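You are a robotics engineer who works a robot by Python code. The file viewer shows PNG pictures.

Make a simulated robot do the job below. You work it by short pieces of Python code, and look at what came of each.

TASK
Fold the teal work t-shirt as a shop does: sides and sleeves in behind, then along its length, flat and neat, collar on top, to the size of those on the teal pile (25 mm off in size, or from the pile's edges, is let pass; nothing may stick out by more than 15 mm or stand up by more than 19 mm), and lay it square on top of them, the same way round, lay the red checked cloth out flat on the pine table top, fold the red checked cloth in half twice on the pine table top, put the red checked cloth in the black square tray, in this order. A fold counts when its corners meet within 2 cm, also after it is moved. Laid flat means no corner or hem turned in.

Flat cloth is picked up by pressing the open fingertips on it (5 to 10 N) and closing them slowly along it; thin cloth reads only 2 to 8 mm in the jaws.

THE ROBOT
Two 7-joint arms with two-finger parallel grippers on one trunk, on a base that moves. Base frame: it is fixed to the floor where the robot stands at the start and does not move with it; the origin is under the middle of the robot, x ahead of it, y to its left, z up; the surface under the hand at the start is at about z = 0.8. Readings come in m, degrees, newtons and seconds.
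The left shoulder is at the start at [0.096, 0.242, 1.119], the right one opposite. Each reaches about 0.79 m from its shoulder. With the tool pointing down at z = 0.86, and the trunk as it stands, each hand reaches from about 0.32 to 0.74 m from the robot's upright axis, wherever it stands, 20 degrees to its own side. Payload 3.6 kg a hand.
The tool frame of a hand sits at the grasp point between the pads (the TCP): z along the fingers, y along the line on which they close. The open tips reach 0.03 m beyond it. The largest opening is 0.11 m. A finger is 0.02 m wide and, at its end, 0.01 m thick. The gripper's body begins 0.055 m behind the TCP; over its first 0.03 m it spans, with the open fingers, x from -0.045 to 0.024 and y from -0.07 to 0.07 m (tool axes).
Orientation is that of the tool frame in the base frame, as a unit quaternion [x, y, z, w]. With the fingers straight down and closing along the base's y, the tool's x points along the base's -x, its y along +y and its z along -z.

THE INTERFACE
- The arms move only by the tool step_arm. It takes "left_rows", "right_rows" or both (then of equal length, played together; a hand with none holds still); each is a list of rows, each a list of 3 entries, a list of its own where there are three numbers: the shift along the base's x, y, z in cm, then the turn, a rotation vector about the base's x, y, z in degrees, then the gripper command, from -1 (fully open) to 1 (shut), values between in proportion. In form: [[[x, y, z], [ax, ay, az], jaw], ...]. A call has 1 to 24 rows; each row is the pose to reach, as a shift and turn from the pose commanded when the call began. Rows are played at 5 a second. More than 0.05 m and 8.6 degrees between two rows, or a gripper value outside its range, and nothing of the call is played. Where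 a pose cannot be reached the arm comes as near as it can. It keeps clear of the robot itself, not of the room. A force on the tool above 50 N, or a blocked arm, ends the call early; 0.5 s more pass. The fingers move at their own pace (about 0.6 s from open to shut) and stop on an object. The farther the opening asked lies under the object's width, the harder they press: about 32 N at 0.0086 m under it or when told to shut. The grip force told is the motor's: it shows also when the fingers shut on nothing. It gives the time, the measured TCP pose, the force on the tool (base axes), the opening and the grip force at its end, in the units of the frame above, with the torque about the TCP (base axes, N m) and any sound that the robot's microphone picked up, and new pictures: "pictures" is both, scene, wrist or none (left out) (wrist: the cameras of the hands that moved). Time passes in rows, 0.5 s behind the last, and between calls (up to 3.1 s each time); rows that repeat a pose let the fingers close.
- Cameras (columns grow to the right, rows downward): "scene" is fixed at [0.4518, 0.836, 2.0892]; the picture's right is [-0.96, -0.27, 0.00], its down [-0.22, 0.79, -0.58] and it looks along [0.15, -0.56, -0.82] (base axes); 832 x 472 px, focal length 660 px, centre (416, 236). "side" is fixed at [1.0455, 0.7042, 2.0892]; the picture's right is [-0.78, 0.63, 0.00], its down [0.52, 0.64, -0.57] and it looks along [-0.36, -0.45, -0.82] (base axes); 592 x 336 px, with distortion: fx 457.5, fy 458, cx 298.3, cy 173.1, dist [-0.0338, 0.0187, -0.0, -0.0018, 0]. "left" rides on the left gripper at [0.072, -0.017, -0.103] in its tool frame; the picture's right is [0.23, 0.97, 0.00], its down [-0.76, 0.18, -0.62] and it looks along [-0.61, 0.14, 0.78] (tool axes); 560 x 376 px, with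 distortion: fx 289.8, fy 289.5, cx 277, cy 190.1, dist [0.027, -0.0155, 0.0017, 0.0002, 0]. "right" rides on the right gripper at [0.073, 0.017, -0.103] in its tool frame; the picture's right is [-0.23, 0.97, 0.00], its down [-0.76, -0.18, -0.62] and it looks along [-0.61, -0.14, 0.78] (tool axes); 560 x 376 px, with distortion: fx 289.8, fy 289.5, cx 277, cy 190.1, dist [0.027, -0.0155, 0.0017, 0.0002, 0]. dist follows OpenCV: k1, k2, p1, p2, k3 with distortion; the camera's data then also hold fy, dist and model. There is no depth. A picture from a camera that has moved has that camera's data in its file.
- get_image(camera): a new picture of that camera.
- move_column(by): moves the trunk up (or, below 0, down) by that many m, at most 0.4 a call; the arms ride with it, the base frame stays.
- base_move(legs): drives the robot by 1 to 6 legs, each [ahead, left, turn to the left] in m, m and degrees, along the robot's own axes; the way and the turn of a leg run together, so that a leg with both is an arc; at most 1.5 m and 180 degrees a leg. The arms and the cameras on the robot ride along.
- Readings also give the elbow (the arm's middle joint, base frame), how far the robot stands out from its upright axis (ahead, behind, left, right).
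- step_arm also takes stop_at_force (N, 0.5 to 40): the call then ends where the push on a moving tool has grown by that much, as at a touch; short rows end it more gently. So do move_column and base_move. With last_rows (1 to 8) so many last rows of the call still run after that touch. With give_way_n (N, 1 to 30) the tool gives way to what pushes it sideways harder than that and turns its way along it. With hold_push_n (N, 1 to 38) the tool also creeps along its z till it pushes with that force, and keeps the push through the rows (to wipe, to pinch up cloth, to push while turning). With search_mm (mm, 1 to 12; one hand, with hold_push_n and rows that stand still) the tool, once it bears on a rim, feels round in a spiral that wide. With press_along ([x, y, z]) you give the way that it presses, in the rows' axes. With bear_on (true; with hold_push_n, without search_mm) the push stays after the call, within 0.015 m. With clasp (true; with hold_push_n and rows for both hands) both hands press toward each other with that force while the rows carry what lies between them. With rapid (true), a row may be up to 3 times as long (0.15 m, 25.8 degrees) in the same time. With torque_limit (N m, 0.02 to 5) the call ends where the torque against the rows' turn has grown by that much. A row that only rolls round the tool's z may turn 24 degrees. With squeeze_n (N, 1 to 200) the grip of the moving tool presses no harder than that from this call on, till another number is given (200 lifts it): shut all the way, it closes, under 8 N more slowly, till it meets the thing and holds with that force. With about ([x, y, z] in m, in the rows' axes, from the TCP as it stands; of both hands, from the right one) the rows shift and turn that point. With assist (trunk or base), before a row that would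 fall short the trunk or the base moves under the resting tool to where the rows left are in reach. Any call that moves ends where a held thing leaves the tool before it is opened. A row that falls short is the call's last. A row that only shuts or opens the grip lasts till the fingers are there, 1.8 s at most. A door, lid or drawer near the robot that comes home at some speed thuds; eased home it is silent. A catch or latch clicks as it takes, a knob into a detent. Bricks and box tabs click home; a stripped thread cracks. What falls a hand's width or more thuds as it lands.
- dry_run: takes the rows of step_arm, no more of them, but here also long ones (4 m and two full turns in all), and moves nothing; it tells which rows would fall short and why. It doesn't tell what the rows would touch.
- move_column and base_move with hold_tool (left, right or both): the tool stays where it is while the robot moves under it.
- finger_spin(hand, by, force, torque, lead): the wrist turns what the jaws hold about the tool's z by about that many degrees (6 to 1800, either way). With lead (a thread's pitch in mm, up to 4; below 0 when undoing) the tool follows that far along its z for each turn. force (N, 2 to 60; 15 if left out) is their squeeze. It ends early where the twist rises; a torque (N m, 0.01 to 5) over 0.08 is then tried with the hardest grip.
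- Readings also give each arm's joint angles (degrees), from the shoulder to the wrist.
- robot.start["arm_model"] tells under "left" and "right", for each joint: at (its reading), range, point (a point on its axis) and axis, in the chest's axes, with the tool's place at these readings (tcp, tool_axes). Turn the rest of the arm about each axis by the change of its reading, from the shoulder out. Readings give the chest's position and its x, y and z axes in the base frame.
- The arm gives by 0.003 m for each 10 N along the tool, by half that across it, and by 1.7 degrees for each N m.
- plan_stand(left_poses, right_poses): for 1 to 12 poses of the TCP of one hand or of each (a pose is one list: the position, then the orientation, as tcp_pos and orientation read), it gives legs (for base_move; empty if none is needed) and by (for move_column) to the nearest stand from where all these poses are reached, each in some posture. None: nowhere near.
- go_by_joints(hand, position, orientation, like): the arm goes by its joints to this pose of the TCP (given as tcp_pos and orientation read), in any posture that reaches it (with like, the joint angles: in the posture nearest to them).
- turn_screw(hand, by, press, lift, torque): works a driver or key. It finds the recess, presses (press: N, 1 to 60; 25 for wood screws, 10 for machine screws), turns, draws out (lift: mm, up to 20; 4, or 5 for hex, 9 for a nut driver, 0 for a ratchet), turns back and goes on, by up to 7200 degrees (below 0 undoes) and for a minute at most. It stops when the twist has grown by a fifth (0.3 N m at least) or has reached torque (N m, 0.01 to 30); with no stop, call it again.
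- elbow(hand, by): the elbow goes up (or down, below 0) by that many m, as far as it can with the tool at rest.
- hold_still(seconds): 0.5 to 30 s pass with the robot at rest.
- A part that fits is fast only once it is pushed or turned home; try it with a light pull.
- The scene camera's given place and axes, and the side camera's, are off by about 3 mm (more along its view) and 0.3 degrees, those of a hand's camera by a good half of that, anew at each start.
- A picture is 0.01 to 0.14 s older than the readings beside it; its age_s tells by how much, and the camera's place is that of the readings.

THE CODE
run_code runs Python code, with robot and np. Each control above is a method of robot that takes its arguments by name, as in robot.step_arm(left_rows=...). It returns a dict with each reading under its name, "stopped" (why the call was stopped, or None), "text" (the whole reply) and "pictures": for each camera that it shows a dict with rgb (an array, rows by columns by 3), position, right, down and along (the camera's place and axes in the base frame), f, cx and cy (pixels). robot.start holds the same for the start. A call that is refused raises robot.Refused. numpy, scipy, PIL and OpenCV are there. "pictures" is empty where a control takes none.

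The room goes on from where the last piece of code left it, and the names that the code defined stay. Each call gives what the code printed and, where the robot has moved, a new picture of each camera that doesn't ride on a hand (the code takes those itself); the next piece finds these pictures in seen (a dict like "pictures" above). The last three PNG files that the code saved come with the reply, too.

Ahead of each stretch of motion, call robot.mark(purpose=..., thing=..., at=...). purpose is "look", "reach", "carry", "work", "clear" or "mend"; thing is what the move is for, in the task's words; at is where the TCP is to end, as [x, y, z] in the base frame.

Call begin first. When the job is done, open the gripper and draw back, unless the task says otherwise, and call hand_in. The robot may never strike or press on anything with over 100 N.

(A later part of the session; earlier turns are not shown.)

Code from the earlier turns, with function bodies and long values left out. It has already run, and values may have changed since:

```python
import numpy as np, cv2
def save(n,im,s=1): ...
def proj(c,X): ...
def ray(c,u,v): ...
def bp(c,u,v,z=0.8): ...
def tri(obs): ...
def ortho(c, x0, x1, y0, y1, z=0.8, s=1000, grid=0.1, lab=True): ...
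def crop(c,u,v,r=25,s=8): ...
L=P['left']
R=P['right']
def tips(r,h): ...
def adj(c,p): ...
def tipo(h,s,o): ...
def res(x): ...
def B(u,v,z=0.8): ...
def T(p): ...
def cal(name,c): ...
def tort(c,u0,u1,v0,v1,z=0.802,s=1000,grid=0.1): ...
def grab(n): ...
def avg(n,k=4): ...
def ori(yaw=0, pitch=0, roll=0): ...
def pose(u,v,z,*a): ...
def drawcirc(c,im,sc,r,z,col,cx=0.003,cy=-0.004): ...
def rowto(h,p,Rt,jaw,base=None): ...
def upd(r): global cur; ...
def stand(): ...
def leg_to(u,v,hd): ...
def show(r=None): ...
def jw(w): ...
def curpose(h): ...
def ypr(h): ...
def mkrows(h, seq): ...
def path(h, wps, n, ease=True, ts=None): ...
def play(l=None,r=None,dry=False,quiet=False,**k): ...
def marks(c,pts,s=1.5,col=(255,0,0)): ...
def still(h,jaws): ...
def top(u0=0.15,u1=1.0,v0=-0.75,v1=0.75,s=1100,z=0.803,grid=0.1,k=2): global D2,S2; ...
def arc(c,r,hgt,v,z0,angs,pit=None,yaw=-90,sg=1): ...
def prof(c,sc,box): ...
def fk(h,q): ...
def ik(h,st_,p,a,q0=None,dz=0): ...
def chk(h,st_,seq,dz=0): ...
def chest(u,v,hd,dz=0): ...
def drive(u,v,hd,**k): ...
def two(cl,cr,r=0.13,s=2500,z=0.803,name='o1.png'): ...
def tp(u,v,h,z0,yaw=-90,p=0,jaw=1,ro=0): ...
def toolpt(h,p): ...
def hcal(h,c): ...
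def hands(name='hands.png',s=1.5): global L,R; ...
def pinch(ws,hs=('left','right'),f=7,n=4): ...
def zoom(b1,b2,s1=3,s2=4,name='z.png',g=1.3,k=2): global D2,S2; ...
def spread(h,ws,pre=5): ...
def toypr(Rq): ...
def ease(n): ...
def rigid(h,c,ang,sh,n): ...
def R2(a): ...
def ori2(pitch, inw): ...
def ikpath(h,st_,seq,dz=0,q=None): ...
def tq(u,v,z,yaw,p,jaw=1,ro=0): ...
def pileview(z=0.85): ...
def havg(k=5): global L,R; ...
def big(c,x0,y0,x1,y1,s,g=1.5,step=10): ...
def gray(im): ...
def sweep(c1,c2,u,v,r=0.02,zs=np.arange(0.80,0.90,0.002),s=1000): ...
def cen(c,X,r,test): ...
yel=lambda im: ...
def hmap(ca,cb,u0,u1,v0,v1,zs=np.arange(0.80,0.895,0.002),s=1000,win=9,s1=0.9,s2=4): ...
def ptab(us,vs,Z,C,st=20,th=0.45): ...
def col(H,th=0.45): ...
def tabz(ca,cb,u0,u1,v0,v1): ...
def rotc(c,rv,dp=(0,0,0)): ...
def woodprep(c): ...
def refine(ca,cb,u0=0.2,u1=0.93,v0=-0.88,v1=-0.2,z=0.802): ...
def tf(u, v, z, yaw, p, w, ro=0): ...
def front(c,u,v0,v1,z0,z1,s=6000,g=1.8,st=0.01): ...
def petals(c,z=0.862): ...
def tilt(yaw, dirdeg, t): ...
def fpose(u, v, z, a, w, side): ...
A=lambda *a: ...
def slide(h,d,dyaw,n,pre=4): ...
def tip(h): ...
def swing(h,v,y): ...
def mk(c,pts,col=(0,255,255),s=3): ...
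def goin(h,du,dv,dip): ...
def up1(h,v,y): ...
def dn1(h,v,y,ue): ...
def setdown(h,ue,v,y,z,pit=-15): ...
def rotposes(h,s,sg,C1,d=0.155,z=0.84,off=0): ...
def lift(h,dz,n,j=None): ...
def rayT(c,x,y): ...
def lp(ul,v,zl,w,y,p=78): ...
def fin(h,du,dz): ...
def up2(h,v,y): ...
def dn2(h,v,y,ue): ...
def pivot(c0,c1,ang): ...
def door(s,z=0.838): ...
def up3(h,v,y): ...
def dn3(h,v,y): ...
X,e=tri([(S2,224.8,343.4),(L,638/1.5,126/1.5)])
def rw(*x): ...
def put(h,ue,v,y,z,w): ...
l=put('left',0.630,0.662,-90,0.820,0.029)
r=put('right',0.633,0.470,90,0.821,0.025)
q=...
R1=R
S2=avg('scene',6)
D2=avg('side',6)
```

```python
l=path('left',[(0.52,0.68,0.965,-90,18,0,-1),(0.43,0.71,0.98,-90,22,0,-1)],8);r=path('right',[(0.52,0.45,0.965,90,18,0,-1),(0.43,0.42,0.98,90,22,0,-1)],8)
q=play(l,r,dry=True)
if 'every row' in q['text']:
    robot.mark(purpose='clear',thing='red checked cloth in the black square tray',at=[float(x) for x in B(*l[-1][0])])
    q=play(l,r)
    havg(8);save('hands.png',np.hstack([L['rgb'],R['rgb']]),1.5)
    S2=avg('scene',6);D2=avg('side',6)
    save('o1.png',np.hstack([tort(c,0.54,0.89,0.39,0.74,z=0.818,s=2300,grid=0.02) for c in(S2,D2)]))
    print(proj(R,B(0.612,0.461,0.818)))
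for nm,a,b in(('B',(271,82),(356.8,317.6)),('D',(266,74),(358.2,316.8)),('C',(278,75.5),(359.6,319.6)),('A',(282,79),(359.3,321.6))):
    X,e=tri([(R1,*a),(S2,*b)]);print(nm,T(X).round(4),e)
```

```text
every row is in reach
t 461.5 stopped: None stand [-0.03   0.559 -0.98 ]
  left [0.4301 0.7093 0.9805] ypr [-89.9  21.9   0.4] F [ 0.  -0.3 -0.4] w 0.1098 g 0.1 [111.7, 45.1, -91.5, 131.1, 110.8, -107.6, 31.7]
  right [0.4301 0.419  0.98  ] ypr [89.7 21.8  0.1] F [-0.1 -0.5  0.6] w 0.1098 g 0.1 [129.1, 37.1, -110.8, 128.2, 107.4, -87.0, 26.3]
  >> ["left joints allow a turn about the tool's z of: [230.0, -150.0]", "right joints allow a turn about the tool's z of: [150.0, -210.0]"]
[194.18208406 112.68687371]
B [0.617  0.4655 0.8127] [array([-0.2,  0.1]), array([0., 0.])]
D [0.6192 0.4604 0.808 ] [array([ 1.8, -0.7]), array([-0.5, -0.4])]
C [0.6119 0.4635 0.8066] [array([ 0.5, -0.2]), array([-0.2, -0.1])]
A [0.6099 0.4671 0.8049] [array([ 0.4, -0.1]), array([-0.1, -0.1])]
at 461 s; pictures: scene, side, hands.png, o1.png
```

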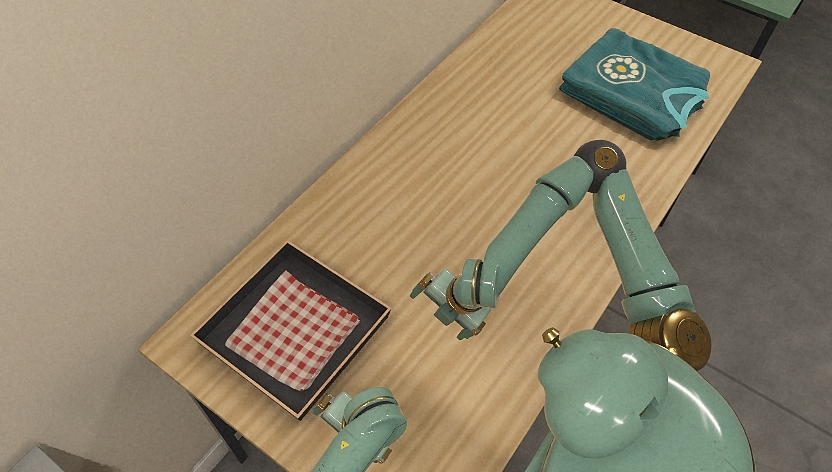

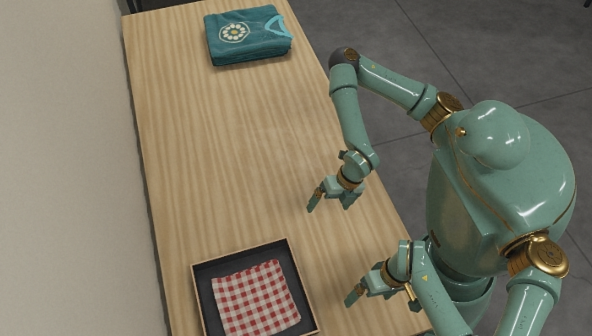

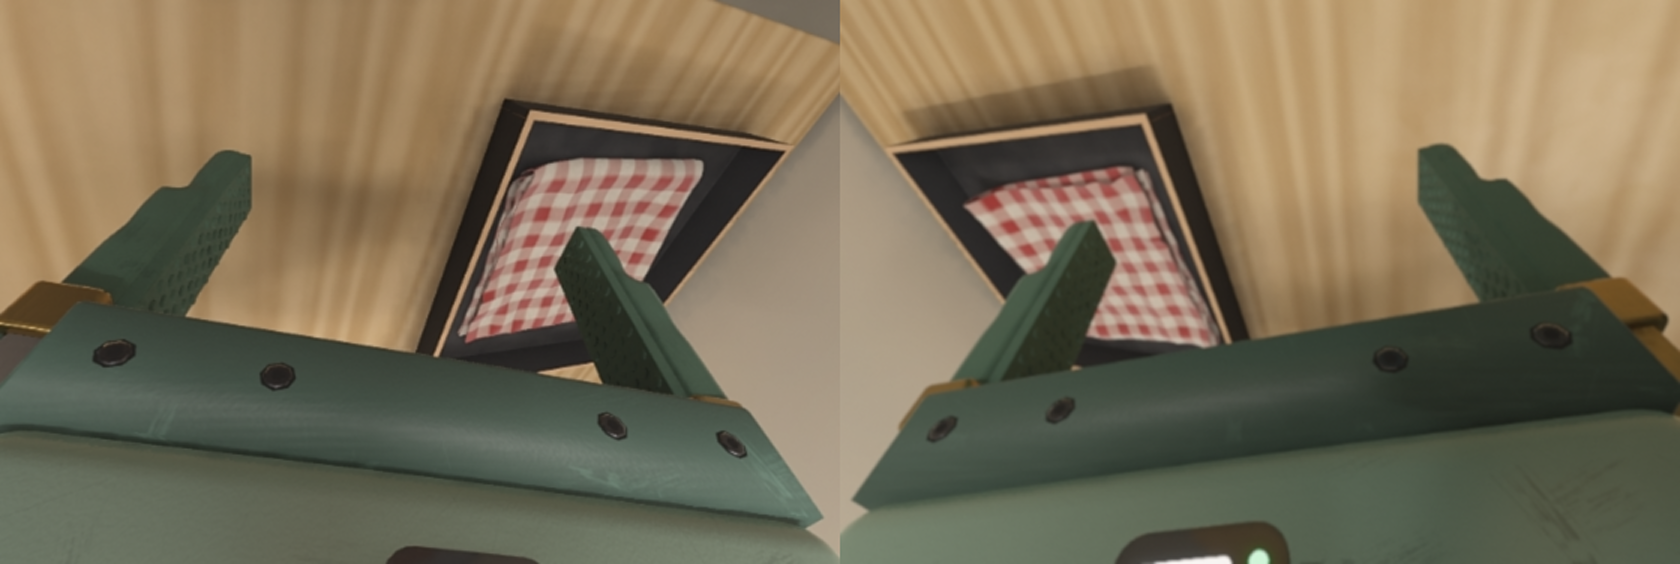

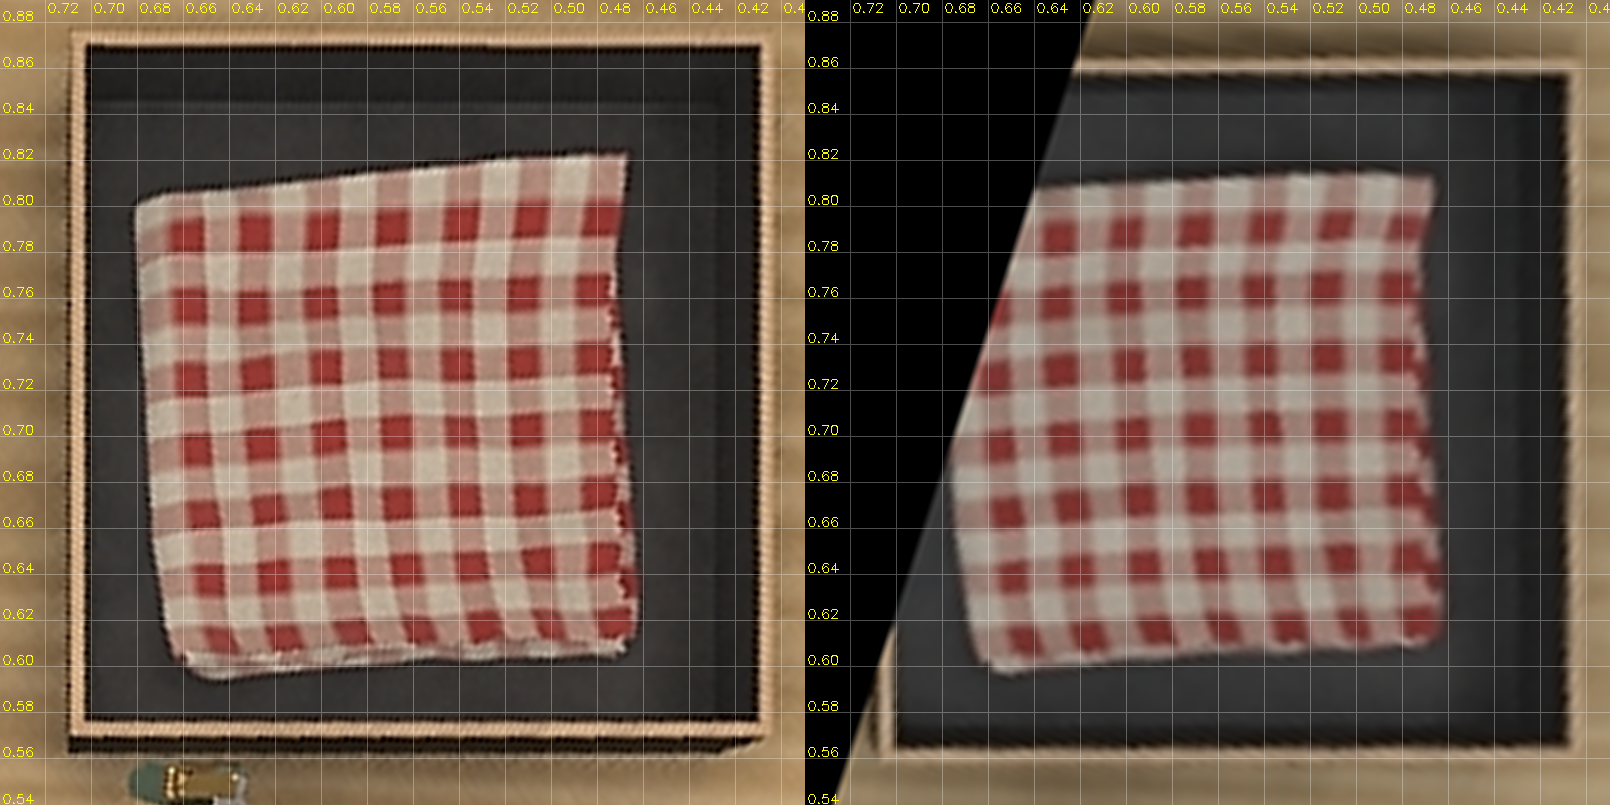

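```python
save('z.png',np.hstack([big(R1,45,100,125,170,10,1.8,step=5),big(R,70,110,130,170,11.67,1.8,step=5)[:700]]))
save('o1.png',np.hstack([big(S2,265,255,315,305,14,1.3,step=5),big(D2,198,263,238,303,17.5,1.3,step=5)]))
```

```text
at 461 s; pictures: z.png, o1.png
```

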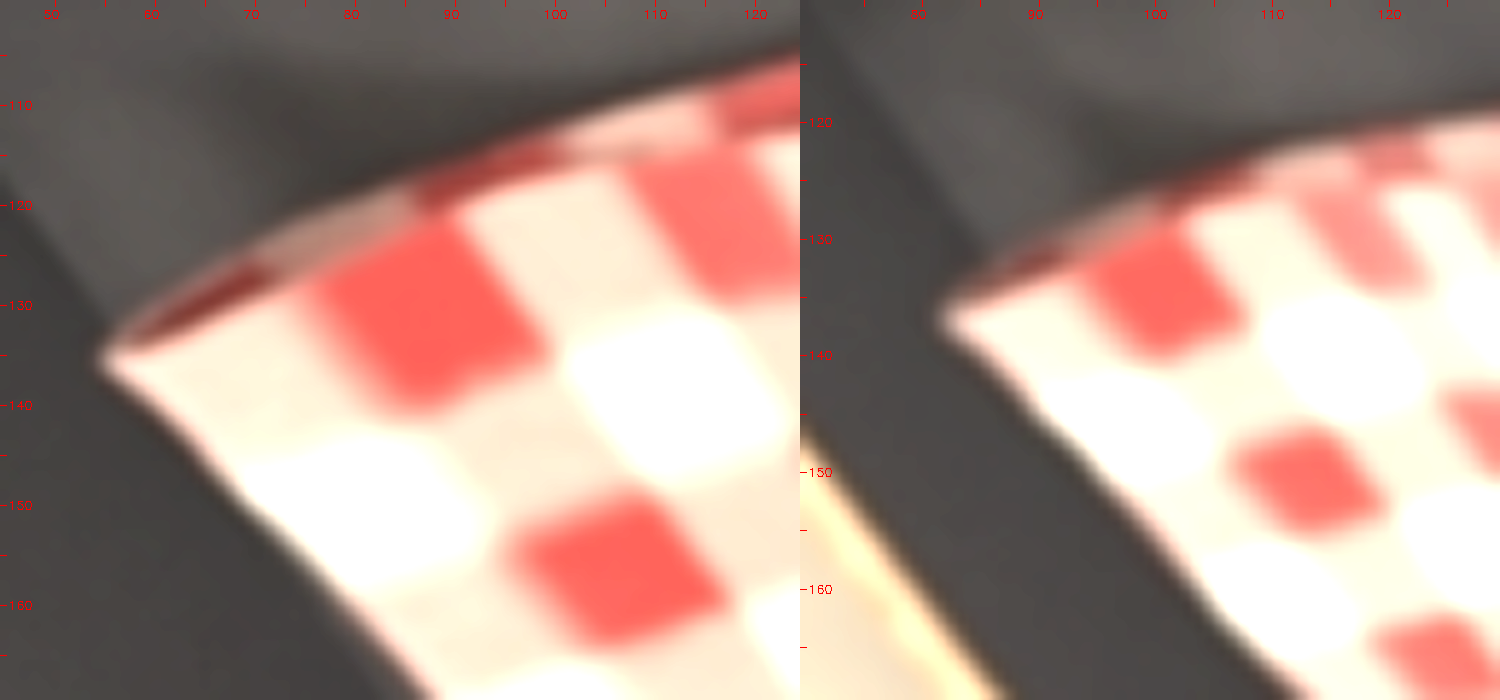

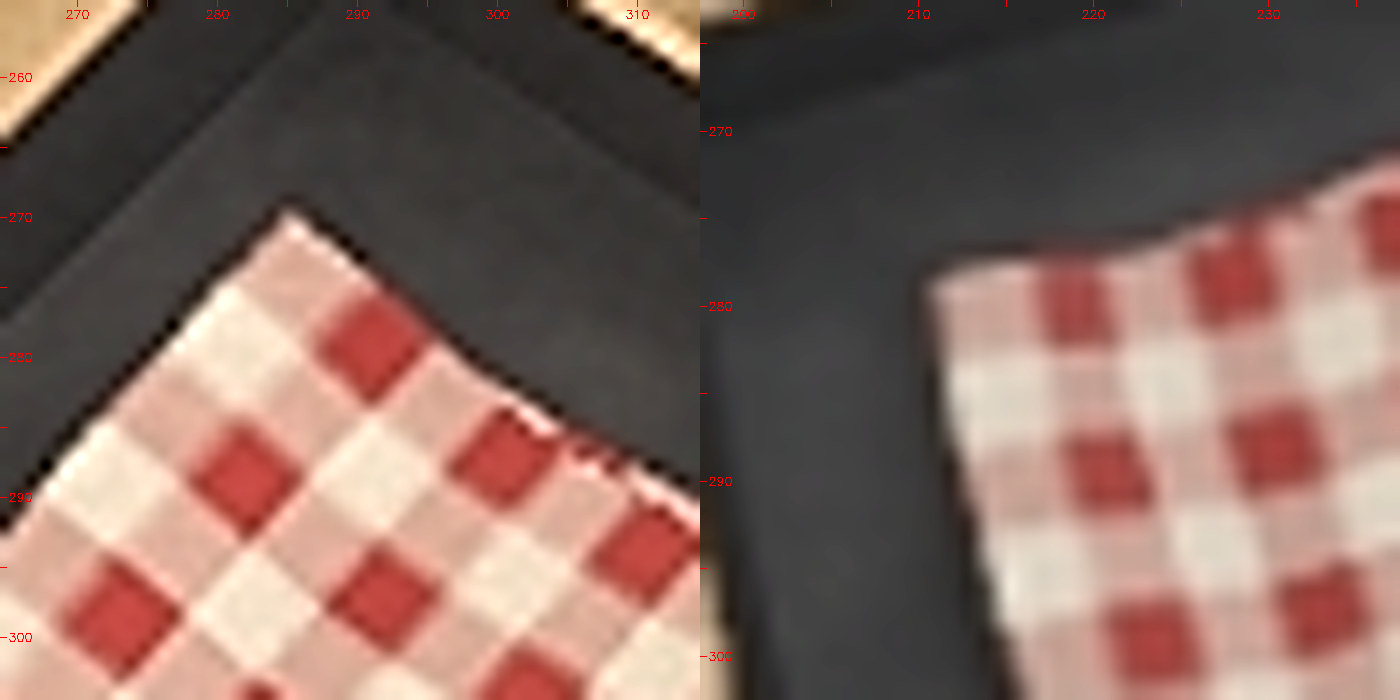

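```python
print(T(R1['position']),T(R['position']))
for obs in([(R1,55,135.5),(R,81.5,137)],[(S2,285.2,268.8),(D2,210.5,278.5)],[(R1,55,135.5),(S2,285.2,268.8)],[(R1,55,135.5),(R,81.5,137),(S2,285.2,268.8),(D2,210.5,278.5)]):
    X,e=tri(obs);print(T(X).round(4),e)
# centres of red checks, scene + side
for a,b in(((291,279),(219,279.5)),((282,289),(221,289.3)),((273,298.5),(223.5,299.3)),((300.5,287.3),(228,278)),((291.5,297),(230.3,288))):
    X,e=tri([(S2,*a),(D2,*b)]);print('check',T(X).round(4),e)
for a,b in(((291,279),(88,131)),((282,289),(106,156))):
    X,e=tri([(S2,*a),(R1,*b)]);print('check R',T(X).round(4),e)
```

```text
[0.55318579 0.39765211 1.02133136] [0.37518925 0.34606829 1.06889383]
[0.8101 0.4749 0.8404] [array([2.1, 1.8]), array([-1.2, -1.1])]
[0.8119 0.4752 0.8398] [array([-0.2,  0.4]), array([-0.1, -0.3])]
[0.8129 0.4737 0.8389] [array([0.1, 0.1]), array([-0., -0.])]
[0.8119 0.4753 0.8395] [array([1.6, 1.8]), array([-1.3, -1.2]), array([-0.2,  0.5]), array([-0.1, -0.3])]
check [0.7896 0.4823 0.8292] [array([ 0. , -0.1]), array([0. , 0.1])]
check [0.7907 0.5114 0.8248] [array([ 0.1, -0.1]), array([0.1, 0.1])]
check [0.7906 0.5413 0.8237] [array([-0.1,  0.2]), array([-0. , -0.1])]
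check [0.764  0.4815 0.8181] [array([ 0.1, -0.2]), array([0.1, 0.2])]
check [0.7648 0.5115 0.8152] [array([-0.,  0.]), array([ 0., -0.])]
check R [0.793  0.48   0.8237] [array([-0.1, -0.3]), array([0.7, 0.1])]
check R [0.7944 0.5092 0.8208] [array([-0.2, -0.8]), array([2.1, 0.2])]
at 461 s; pictures: none, as the robot has not moved
```

```python
def clear_pts(t):
    # lowest corners of the gripper body for a TCP pose (u,v,z,yaw,pitch,roll)
    Rr=ori(*t[3:6]);out=[]
    for x in(-0.045,0.024):
        for y in(-0.07,0.07):
            for z in(-0.055,-0.085): out.append(A(*t[:3])+T(Rr.apply([x,y,z])))
    out=np.array(out);return out[np.argsort(out[:,2])[:3]].round(3)
for off in(0,-0.025):
  for y,p,ro in((90,42,5),(90,46,5),(90,50,5),(135,46,5),(160,48,3)):
    t=tq(0.797+off,0.487,0.812,y,p,1,ro)
    qq,e1,e2=ik('right',tuple(stand()),A(*t[:3]),t[3:6]);print(off,y,p,ro,qq.round(0),round(e1,1),round(e2,1),clear_pts(t).tolist())
t=tq(0.797,0.487,0.812,90,36,1,4)
q=play(None,[(A(*t[:3]),A(*t[3:6]),1)],dry=True)
```

```text
0 90 42 5 [  90.  -10. -112.   11.   97.  -35.  -46.] 19.0 3.6 [[0.688, 0.462, 0.826], [0.688, 0.53, 0.832], [0.668, 0.46, 0.848]]
0 90 46 5 [  89.  -11. -117.   11.   96.  -32.  -42.] 14.1 2.4 [[0.687, 0.462, 0.819], [0.687, 0.531, 0.825], [0.666, 0.461, 0.839]]
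0 90 50 5 [  88.  -11. -121.   11.   91.  -28.  -37.] 9.5 1.4 [[0.687, 0.463, 0.811], [0.687, 0.532, 0.817], [0.664, 0.461, 0.83]]
0 135 46 5 [  89.  -11. -117.   11.   95.  -32.  -87.] 14.1 2.4 [[0.679, 0.469, 0.811], [0.658, 0.468, 0.832], [0.713, 0.418, 0.842]]
0 160 48 3 [  89.  -11. -119.   11.   91.  -31. -108.] 12.6 2.1 [[0.69, 0.436, 0.817], [0.667, 0.435, 0.837], [0.722, 0.566, 0.859]]
-0.025 90 42 5 [  90.  -11. -113.   11.  100.  -40.  -45.] 1.5 0.3 [[0.663, 0.462, 0.826], [0.663, 0.53, 0.832], [0.643, 0.46, 0.848]]
-0.025 90 46 5 [  93.   -5. -119.   26.   86.  -36.  -25.] 0.0 0.0 [[0.662, 0.462, 0.819], [0.662, 0.531, 0.825], [0.641, 0.461, 0.839]]
-0.025 90 50 5 [  95.   -3. -124.   34.   73.  -33.   -9.] 0.0 0.0 [[0.662, 0.463, 0.811], [0.662, 0.532, 0.817], [0.639, 0.461, 0.83]]
-0.025 135 46 5 [  93.   -5. -120.   26.   86.  -35.  -70.] 0.0 0.0 [[0.654, 0.469, 0.811], [0.633, 0.468, 0.832], [0.688, 0.418, 0.842]]
-0.025 160 48 3 [  94.   -6. -125.   29.   82.  -35.  -88.] 0.0 0.0 [[0.665, 0.436, 0.817], [0.642, 0.435, 0.837], [0.697, 0.566, 0.859]]
right hand would fall short: row 1 (row 1: the arm is stretched; short by 0.039 m and 1.0 degrees; the last pose is in reach with the trunk moved by -0.2 m; with assist the robot looks for a place from which the rows are in reach)
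at 461 s; pictures: scene, side
```

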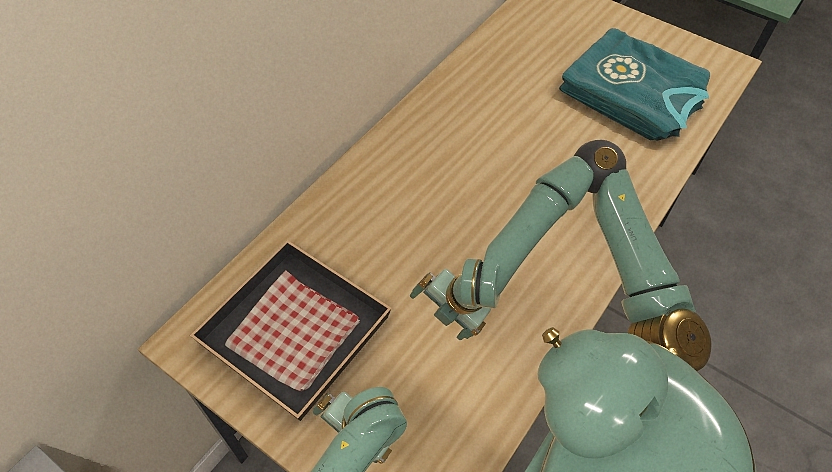

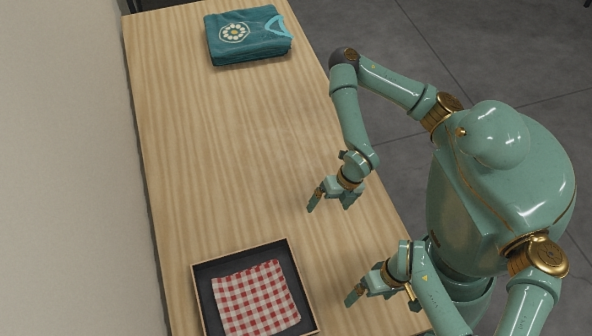

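```python
t=tq(0.797,0.487,0.812,90,32,1,0)
qq,e1,e2=ik('right',(-0.03,0.559,14),A(*t[:3]),t[3:6]);print(qq.round(0),e1,e2,clear_pts(t).tolist())
robot.mark(purpose='mend',thing='red checked cloth, raised fold end',at=[float(x) for x in B(*tq(0.79,0.478,0.856,90,32)[:3])])
q=drive(-0.03,0.559,14)
r=path('right',[tq(0.68,0.495,0.925,92,29,jw(0.02)),tq(0.79,0.478,0.856,90,32,1)],12)
q=play(None,r,dry=True)
if 'every row' in q['text']:
    q=play(None,r)
    havg(8);R2=R
    save('z.png',np.hstack([cv2.resize(R['rgb'],None,fx=1.6,fy=1.6,interpolation=cv2.INTER_CUBIC)[:600],big(R,250,40,400,160,5,1.6)]))
    print(proj(R,B(0.812,0.475,0.839)),T(R['position']))
```

```text
[  96.   15. -110.   34.   98.  -55.  -33.] 0.014749007857418502 0.003569854357612982 [[0.693, 0.532, 0.847], [0.693, 0.463, 0.847], [0.677, 0.463, 0.872]]
t 462.8 stopped: None stand [-0.026  0.558 13.42 ]
  left [0.3768 0.8197 0.9803] ypr [-74.1  21.    6.1] F [ 0.3 -0.1 -0.9] w 0.1098 g 0.0 [111.6, 45.1, -91.5, 131.0, 110.8, -107.6, 31.6]
  right [0.4506 0.539  0.9801] ypr [105.3  21.    5.9] F [-0.2 -0.5  0.9] w 0.1098 g 0.0 [129.1, 37.1, -110.8, 128.1, 107.4, -87.0, 26.3]
every row is in reach
t 466.4 stopped: None stand [-0.026  0.558 13.42 ]
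  left [0.3769 0.8205 0.9804] ypr [-74.1  21.    6.1] F [-0.1 -0.4 -0.8] w 0.1098 g 0.1 [111.6, 45.1, -91.6, 131.0, 110.8, -107.6, 31.6]
  right [0.7745 0.4792 0.8819] ypr [90.  32.1  0.1] F [-0.3 -0.7  1.7] w 0.0 g 22.6 [100.7, 22.5, -104.9, 48.3, 92.5, -63.1, -24.2]
  >> ["right joints allow a turn about the tool's z of: [190.0, -140.0]"]
[259.20979155 117.76736974] [0.70511671 0.40596954 0.95996318]
at 466 s; pictures: scene, side, z.png
```

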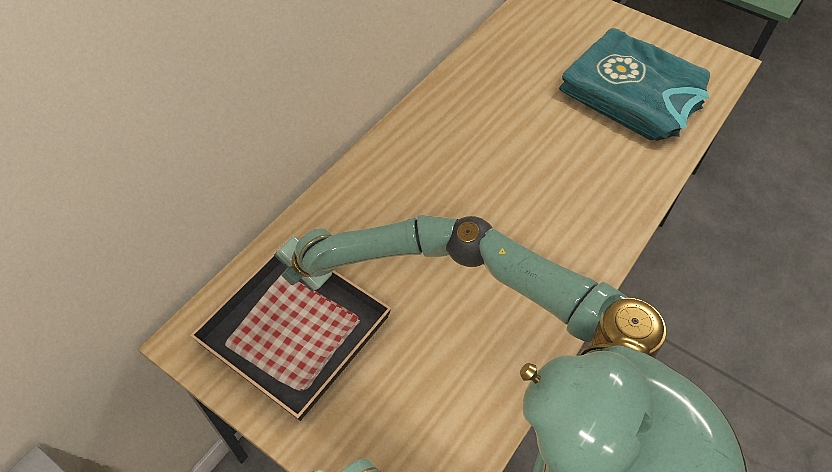

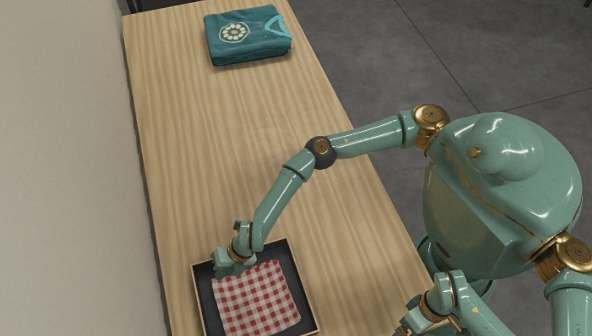

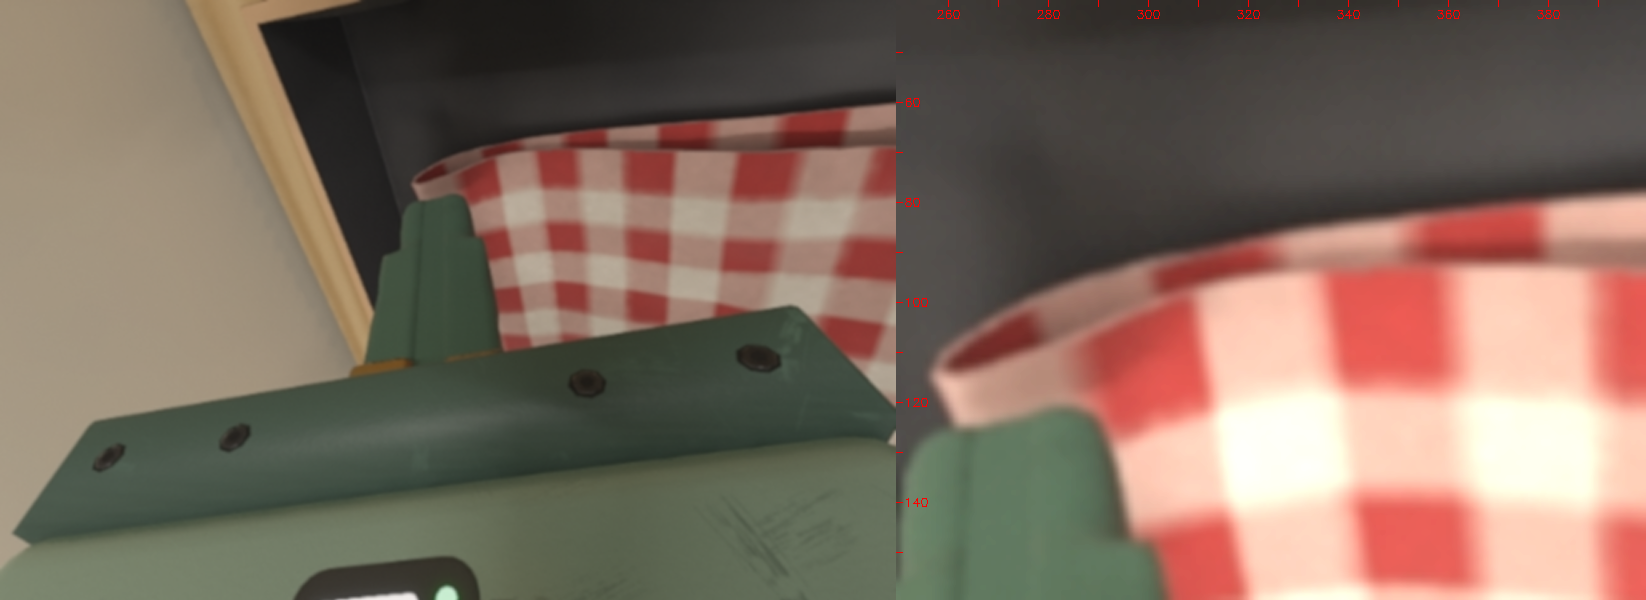

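```python
t=tq(0.80,0.462,0.868,90,32,1,32)
print(clear_pts(t).tolist(),A(*t[:3])+T(ori(*t[3:6]).apply([0.073,0.017,-0.103])))
r=path('right',[t],6)
q=play(None,r,dry=True)
if 'every row' in q['text']:
    robot.mark(purpose='look',thing='red checked cloth, raised fold end',at=[float(x) for x in B(*t[:3])])
    q=play(None,r)
    havg(8);R3=R
    c=proj(R,B(0.80,0.478,0.82));print(c,T(R['position']))
    x0=int(max(0,c[0]-55));y0=int(max(0,c[1]-60))
    save('z.png',np.hstack([cv2.resize(R['rgb'],None,fx=1.6,fy=1.6,interpolation=cv2.INTER_CUBIC)[:600],big(R,x0,y0,x0+150,y0+120,5,1.6)]))
```

```text
[[0.696, 0.423, 0.885], [0.68, 0.41, 0.907], [0.696, 0.482, 0.922]] [0.71510392 0.34509653 0.91732783]
every row is in reach
t 467.9 stopped: None stand [-0.026  0.558 13.42 ]
  left [0.3768 0.8204 0.9805] ypr [-74.1  21.    6.1] F [ 0.4 -0.4 -0.8] w 0.1098 g 0.1 [111.6, 45.1, -91.6, 131.0, 110.8, -107.6, 31.6]
  right [0.7837 0.4481 0.8889] ypr [90.2 31.9 31.9] F [0.4 0.1 0.2] w 0.0 g 22.7 [91.2, 35.8, -85.9, 50.3, 109.7, -46.4, -47.4]
  >> ["right joints allow a turn about the tool's z of: [240.0, -120.0]"]
[313.96337604  84.36028271] [0.71471042 0.34439866 0.91722885]
at 468 s; pictures: scene, side, z.png
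```

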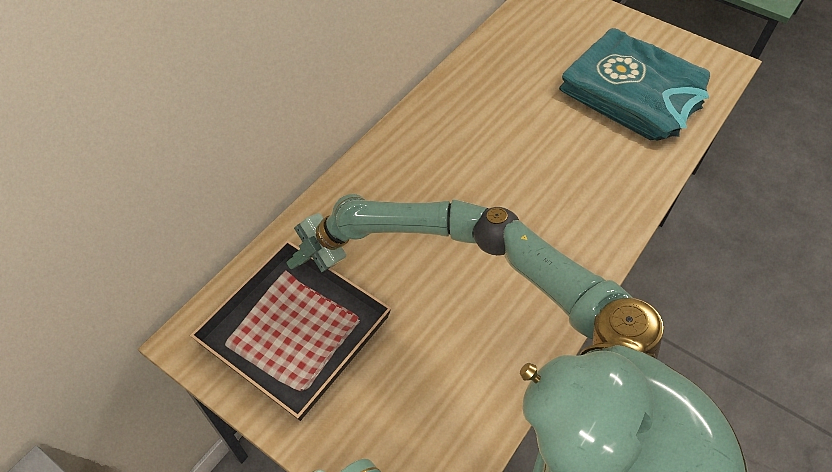

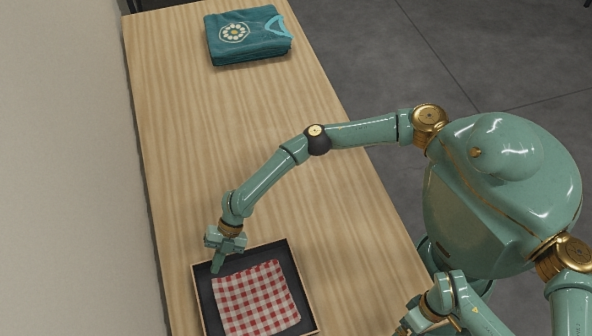

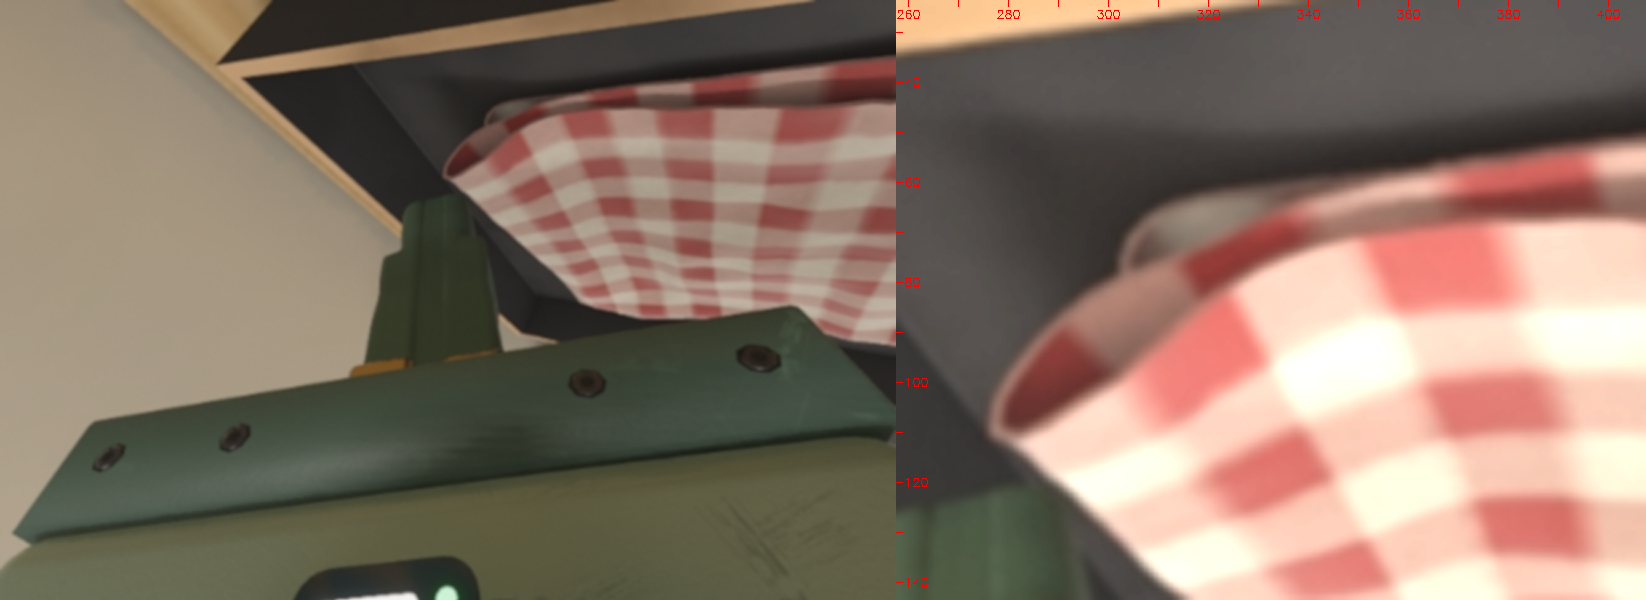

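```python
o,d=rayT(R3,303,75);print([(o+d*(v-o[1])/d[1]).round(4) for v in(0.474,0.478,0.484)])
X,e=tri([(R3,277,110),(R2,257.5,114.5),(R1,55,135.5)]);print(T(X),e)
r=path('right',[tq(0.803,0.478,0.856,90,33,1,10),tq(0.807,0.484,0.838,90,33,1,2),tq(0.811,0.484,0.819,90,33,1,0)],9)
q=play(None,r,dry=True)
if 'every row' in q['text']:
    robot.mark(purpose='mend',thing='red checked cloth, raised fold end',at=[float(x) for x in B(*r[-1][0])])
    q=play(None,r)
    q=play(None,still('right',[1]*8),hold_push_n=8,press_along=[0,0,-1])
    havg(4)
    save('z.png',np.hstack([cv2.resize(R['rgb'],None,fx=1.6,fy=1.6,interpolation=cv2.INTER_CUBIC)[:600],big(R,210,60,360,180,5,1.6)]))
```

```text
[array([0.807 , 0.474 , 0.8163]), array([0.8099, 0.478 , 0.8131]), array([0.8141, 0.484 , 0.8085])]
[0.81422207 0.4734577  0.83923355] [array([ 3.4, -2.2]), array([-2.2,  0.9]), array([-1.5,  0.1])]
every row is in reach
t 470.1 stopped: None stand [-0.026  0.558 13.42 ]
  left [0.377  0.8205 0.9803] ypr [-74.1  21.    6.1] F [ 0.2 -0.2 -0.5] w 0.1098 g 0.2 [111.6, 45.1, -91.6, 131.0, 110.8, -107.6, 31.7]
  right [0.7947 0.4845 0.8453] ypr [90.1 33.1  0.1] F [-0.5 -0.7  1.9] w 0.0 g 23.0 [94.2, 13.6, -101.4, 29.0, 92.8, -57.0, -36.3]
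  >> ["right joints allow a turn about the tool's z of: [210.0, -130.0]"]
t 472.0 stopped: None stand [-0.026  0.558 13.42 ]
  left [0.3761 0.8205 0.9802] ypr [-74.1  21.    6.1] F [ 0.2 -0.6 -0.3] w 0.1098 g 0.0 [111.5, 45.1, -91.6, 131.0, 110.7, -107.6, 31.6]
  right [0.7944 0.4842 0.842 ] ypr [90.1 33.2  0.2] F [-0.3 -0.7  7. ] w 0.0 g 22.5 [93.7, 13.4, -101.3, 28.4, 92.3, -56.2, -36.6]
  >> ["right joints allow a turn about the tool's z of: [210.0, -130.0]"]
at 472 s; pictures: scene, side, z.png
```

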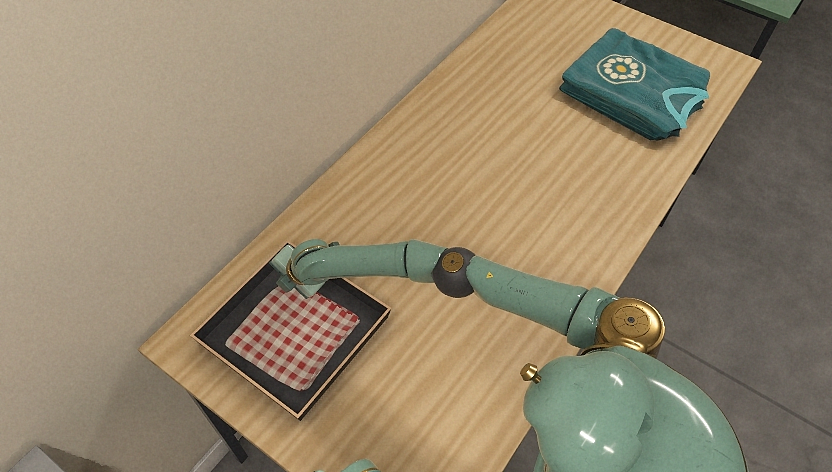

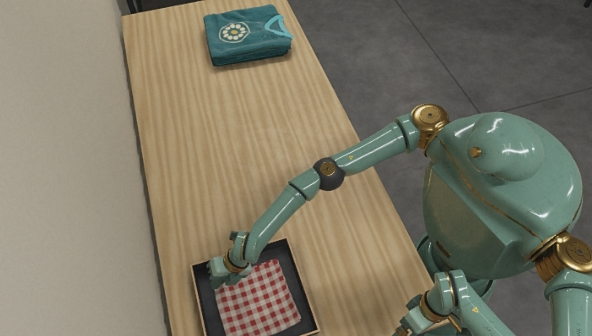

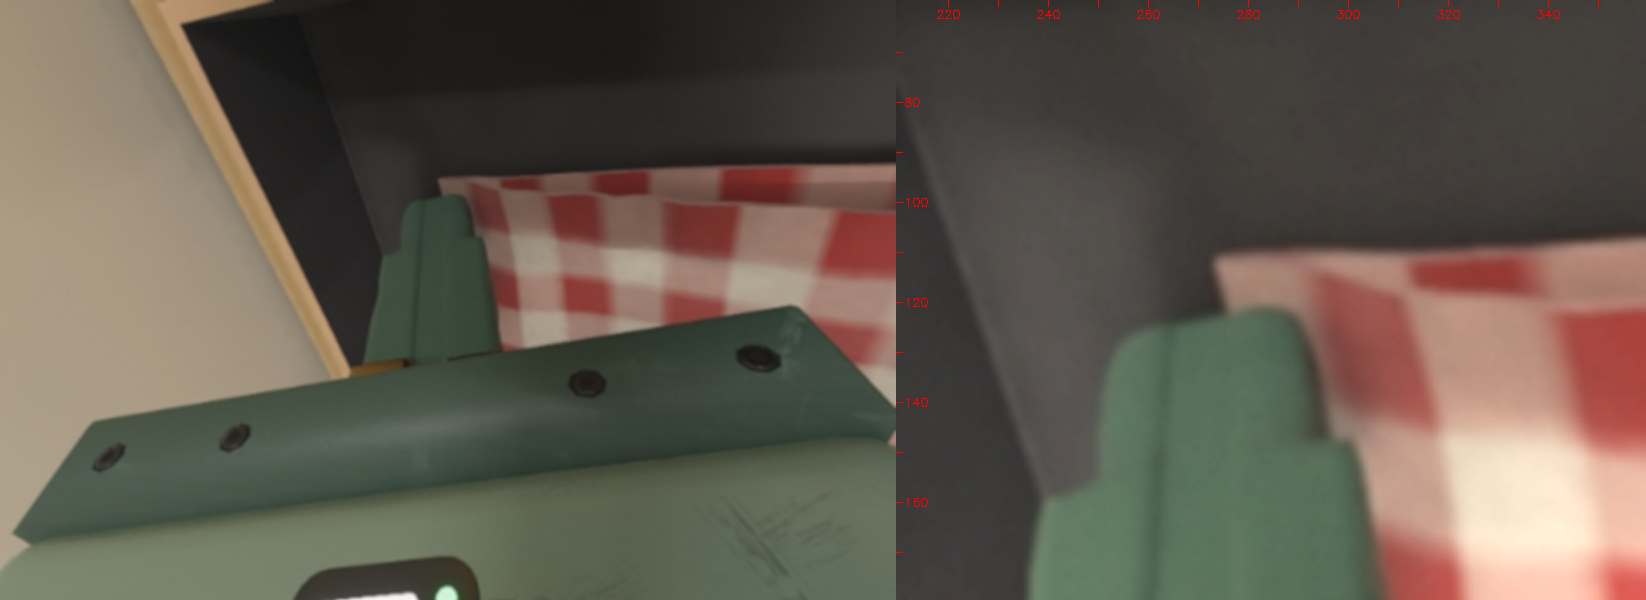

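```python
r=path('right',[tq(0.809,0.483,0.838,90,33,1,3),tq(0.80,0.462,0.868,90,32,1,32)],8)
robot.mark(purpose='clear',thing='red checked cloth',at=[float(x) for x in B(*r[-1][0])])
q=play(None,r)
havg(8);R4=R
save('z.png',np.hstack([big(R3,258,24,408,144,5,1.6),big(R4,258,24,408,144,5,1.6)]))
S2=avg('scene',6);D2=avg('side',6)
save('o1.png',np.hstack([big(S2,265,255,315,305,14,1.1,step=5),big(D2,198,263,238,303,17.5,1.1,step=5)]))
```

```text
t 474.1 stopped: None stand [-0.026  0.558 13.42 ]
  left [0.3769 0.8203 0.9804] ypr [-74.1  21.    6.1] F [ 0.  -0.6 -0.4] w 0.1098 g 0.1 [111.6, 45.1, -91.6, 131.0, 110.8, -107.6, 31.6]
  right [0.7843 0.4486 0.8867] ypr [89.7 31.8 31.9] F [ 0.5 -0.2  0.1] w 0.0 g 22.6 [90.1, 35.3, -83.7, 49.5, 108.7, -47.3, -47.2]
  >> ["right joints allow a turn about the tool's z of: [240.0, -120.0]"]
at 474 s; pictures: scene, side, z.png, o1.png
```

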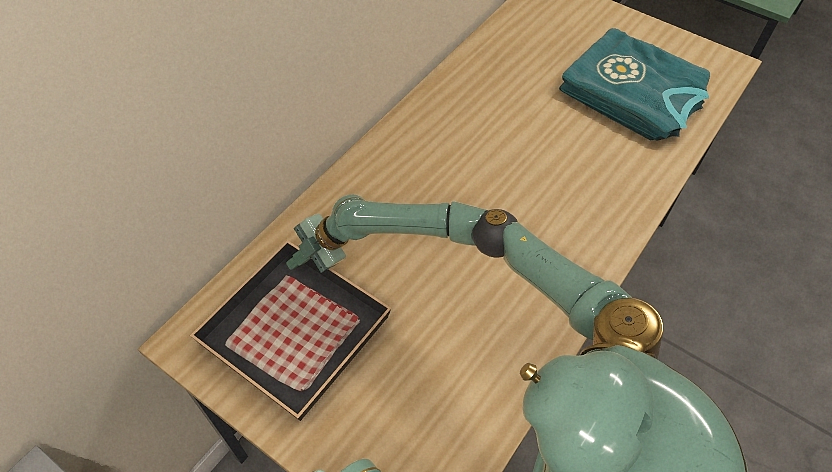

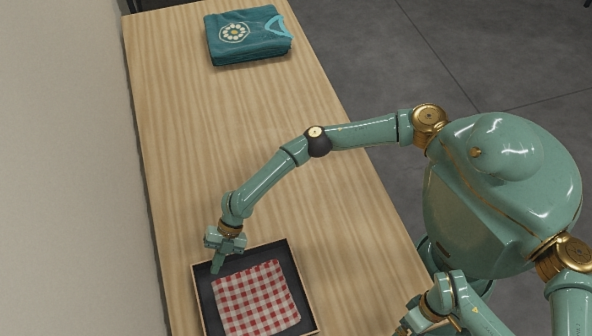

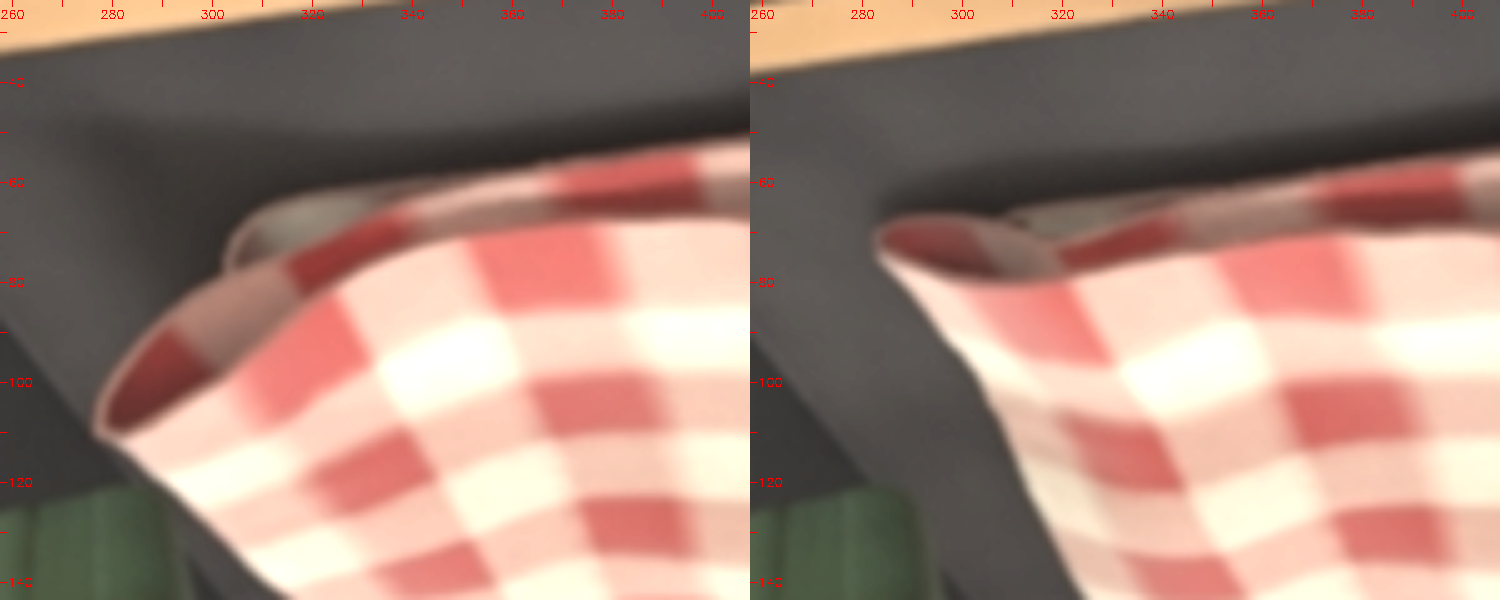

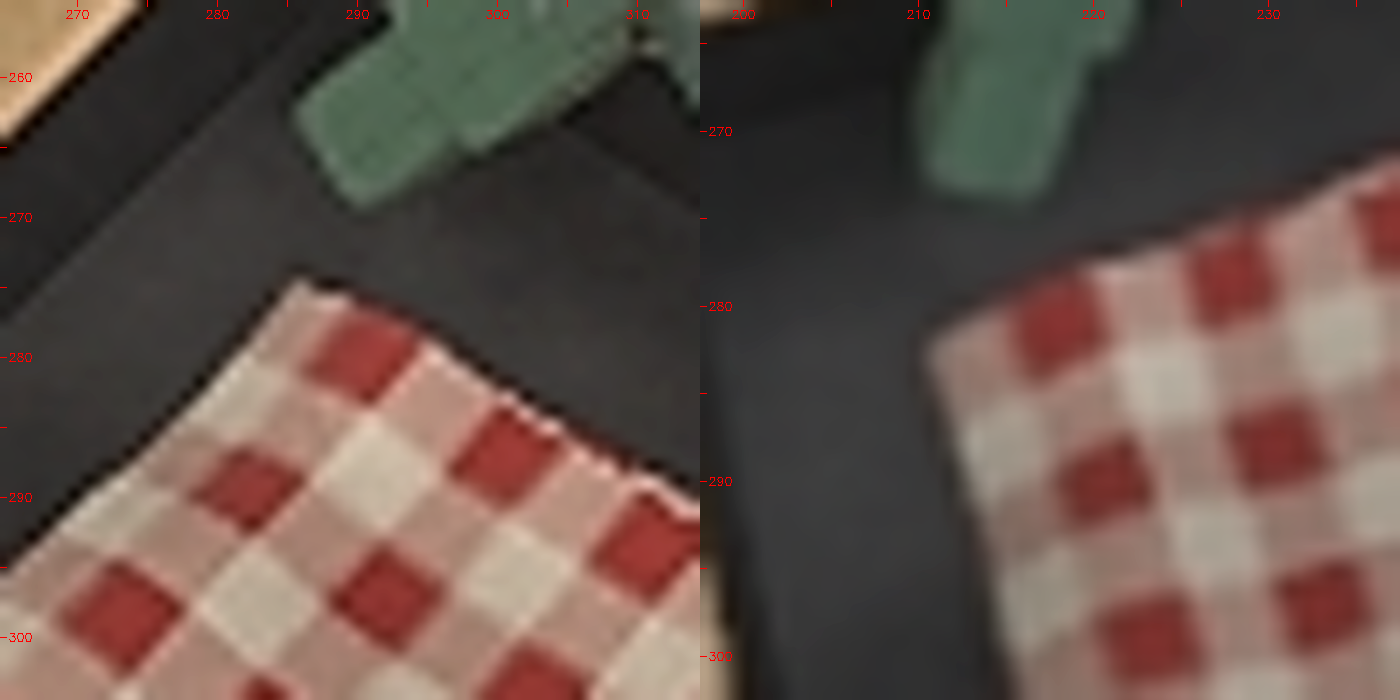

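```python
X,e=tri([(R4,283,72),(S2,285.7,274.3),(D2,210.3,282.2)]);print('upper',T(X).round(4),e)
o,d=rayT(R4,304,71);print('lower',[(o+d*(v-o[1])/d[1]).round(4) for v in(0.474,0.478,0.482)])
r=path('right',[(0.70,0.44,0.955,92,30,20,jw(0.05)),(0.55,0.42,0.98,97,24,8,-1),(0.45,0.42,0.985,100,21,4,-1)],13)
q=play(None,r,dry=True)
if 'every row' in q['text']:
    robot.mark(purpose='clear',thing='red checked cloth in the black square tray',at=[float(x) for x in B(*r[-1][0])])
    q=play(None,r)
    havg(8)
    S2=avg('scene',8);D2=avg('side',8)
    save('o1.png',np.hstack([tort(c,0.54,0.89,0.39,0.74,z=0.816,s=2300,grid=0.02) for c in(S2,D2)]))
    save('z.png',np.hstack([big(S2,540,15,730,155,5,1.3),big(D2,195,0,305,80,8.75,1.3)]))
    save('hands.png',np.hstack([big(S2,335,300,385,350,14,1.2,step=5),big(S2,265,255,315,305,14,1.2,step=5)]))
```

```text
upper [0.8183 0.4736 0.8121] [array([ 5.3, -0.6]), array([-0.4, -0.5]), array([-0.6, -0.3])]
lower [array([0.8073, 0.474 , 0.8121]), array([0.8102, 0.478 , 0.8089]), array([0.8131, 0.482 , 0.8057])]
every row is in reach
t 477.1 stopped: None stand [-0.026  0.558 13.42 ]
  left [0.3766 0.82   0.9805] ypr [-74.1  21.    6.1] F [-0.3 -0.4 -0.5] w 0.1098 g 0.2 [111.5, 45.1, -91.6, 131.0, 110.7, -107.6, 31.6]
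  right [0.449  0.42   0.9847] ypr [99.9 21.3  3.9] F [ 0.  -1.2  1.2] w 0.11 g 0.0 [126.2, 63.5, -106.1, 138.3, 109.6, -97.6, 19.5]
  >> ["right joints allow a turn about the tool's z of: [160.0, -190.0]"]
at 477 s; pictures: scene, side, o1.png, z.png, hands.png
```

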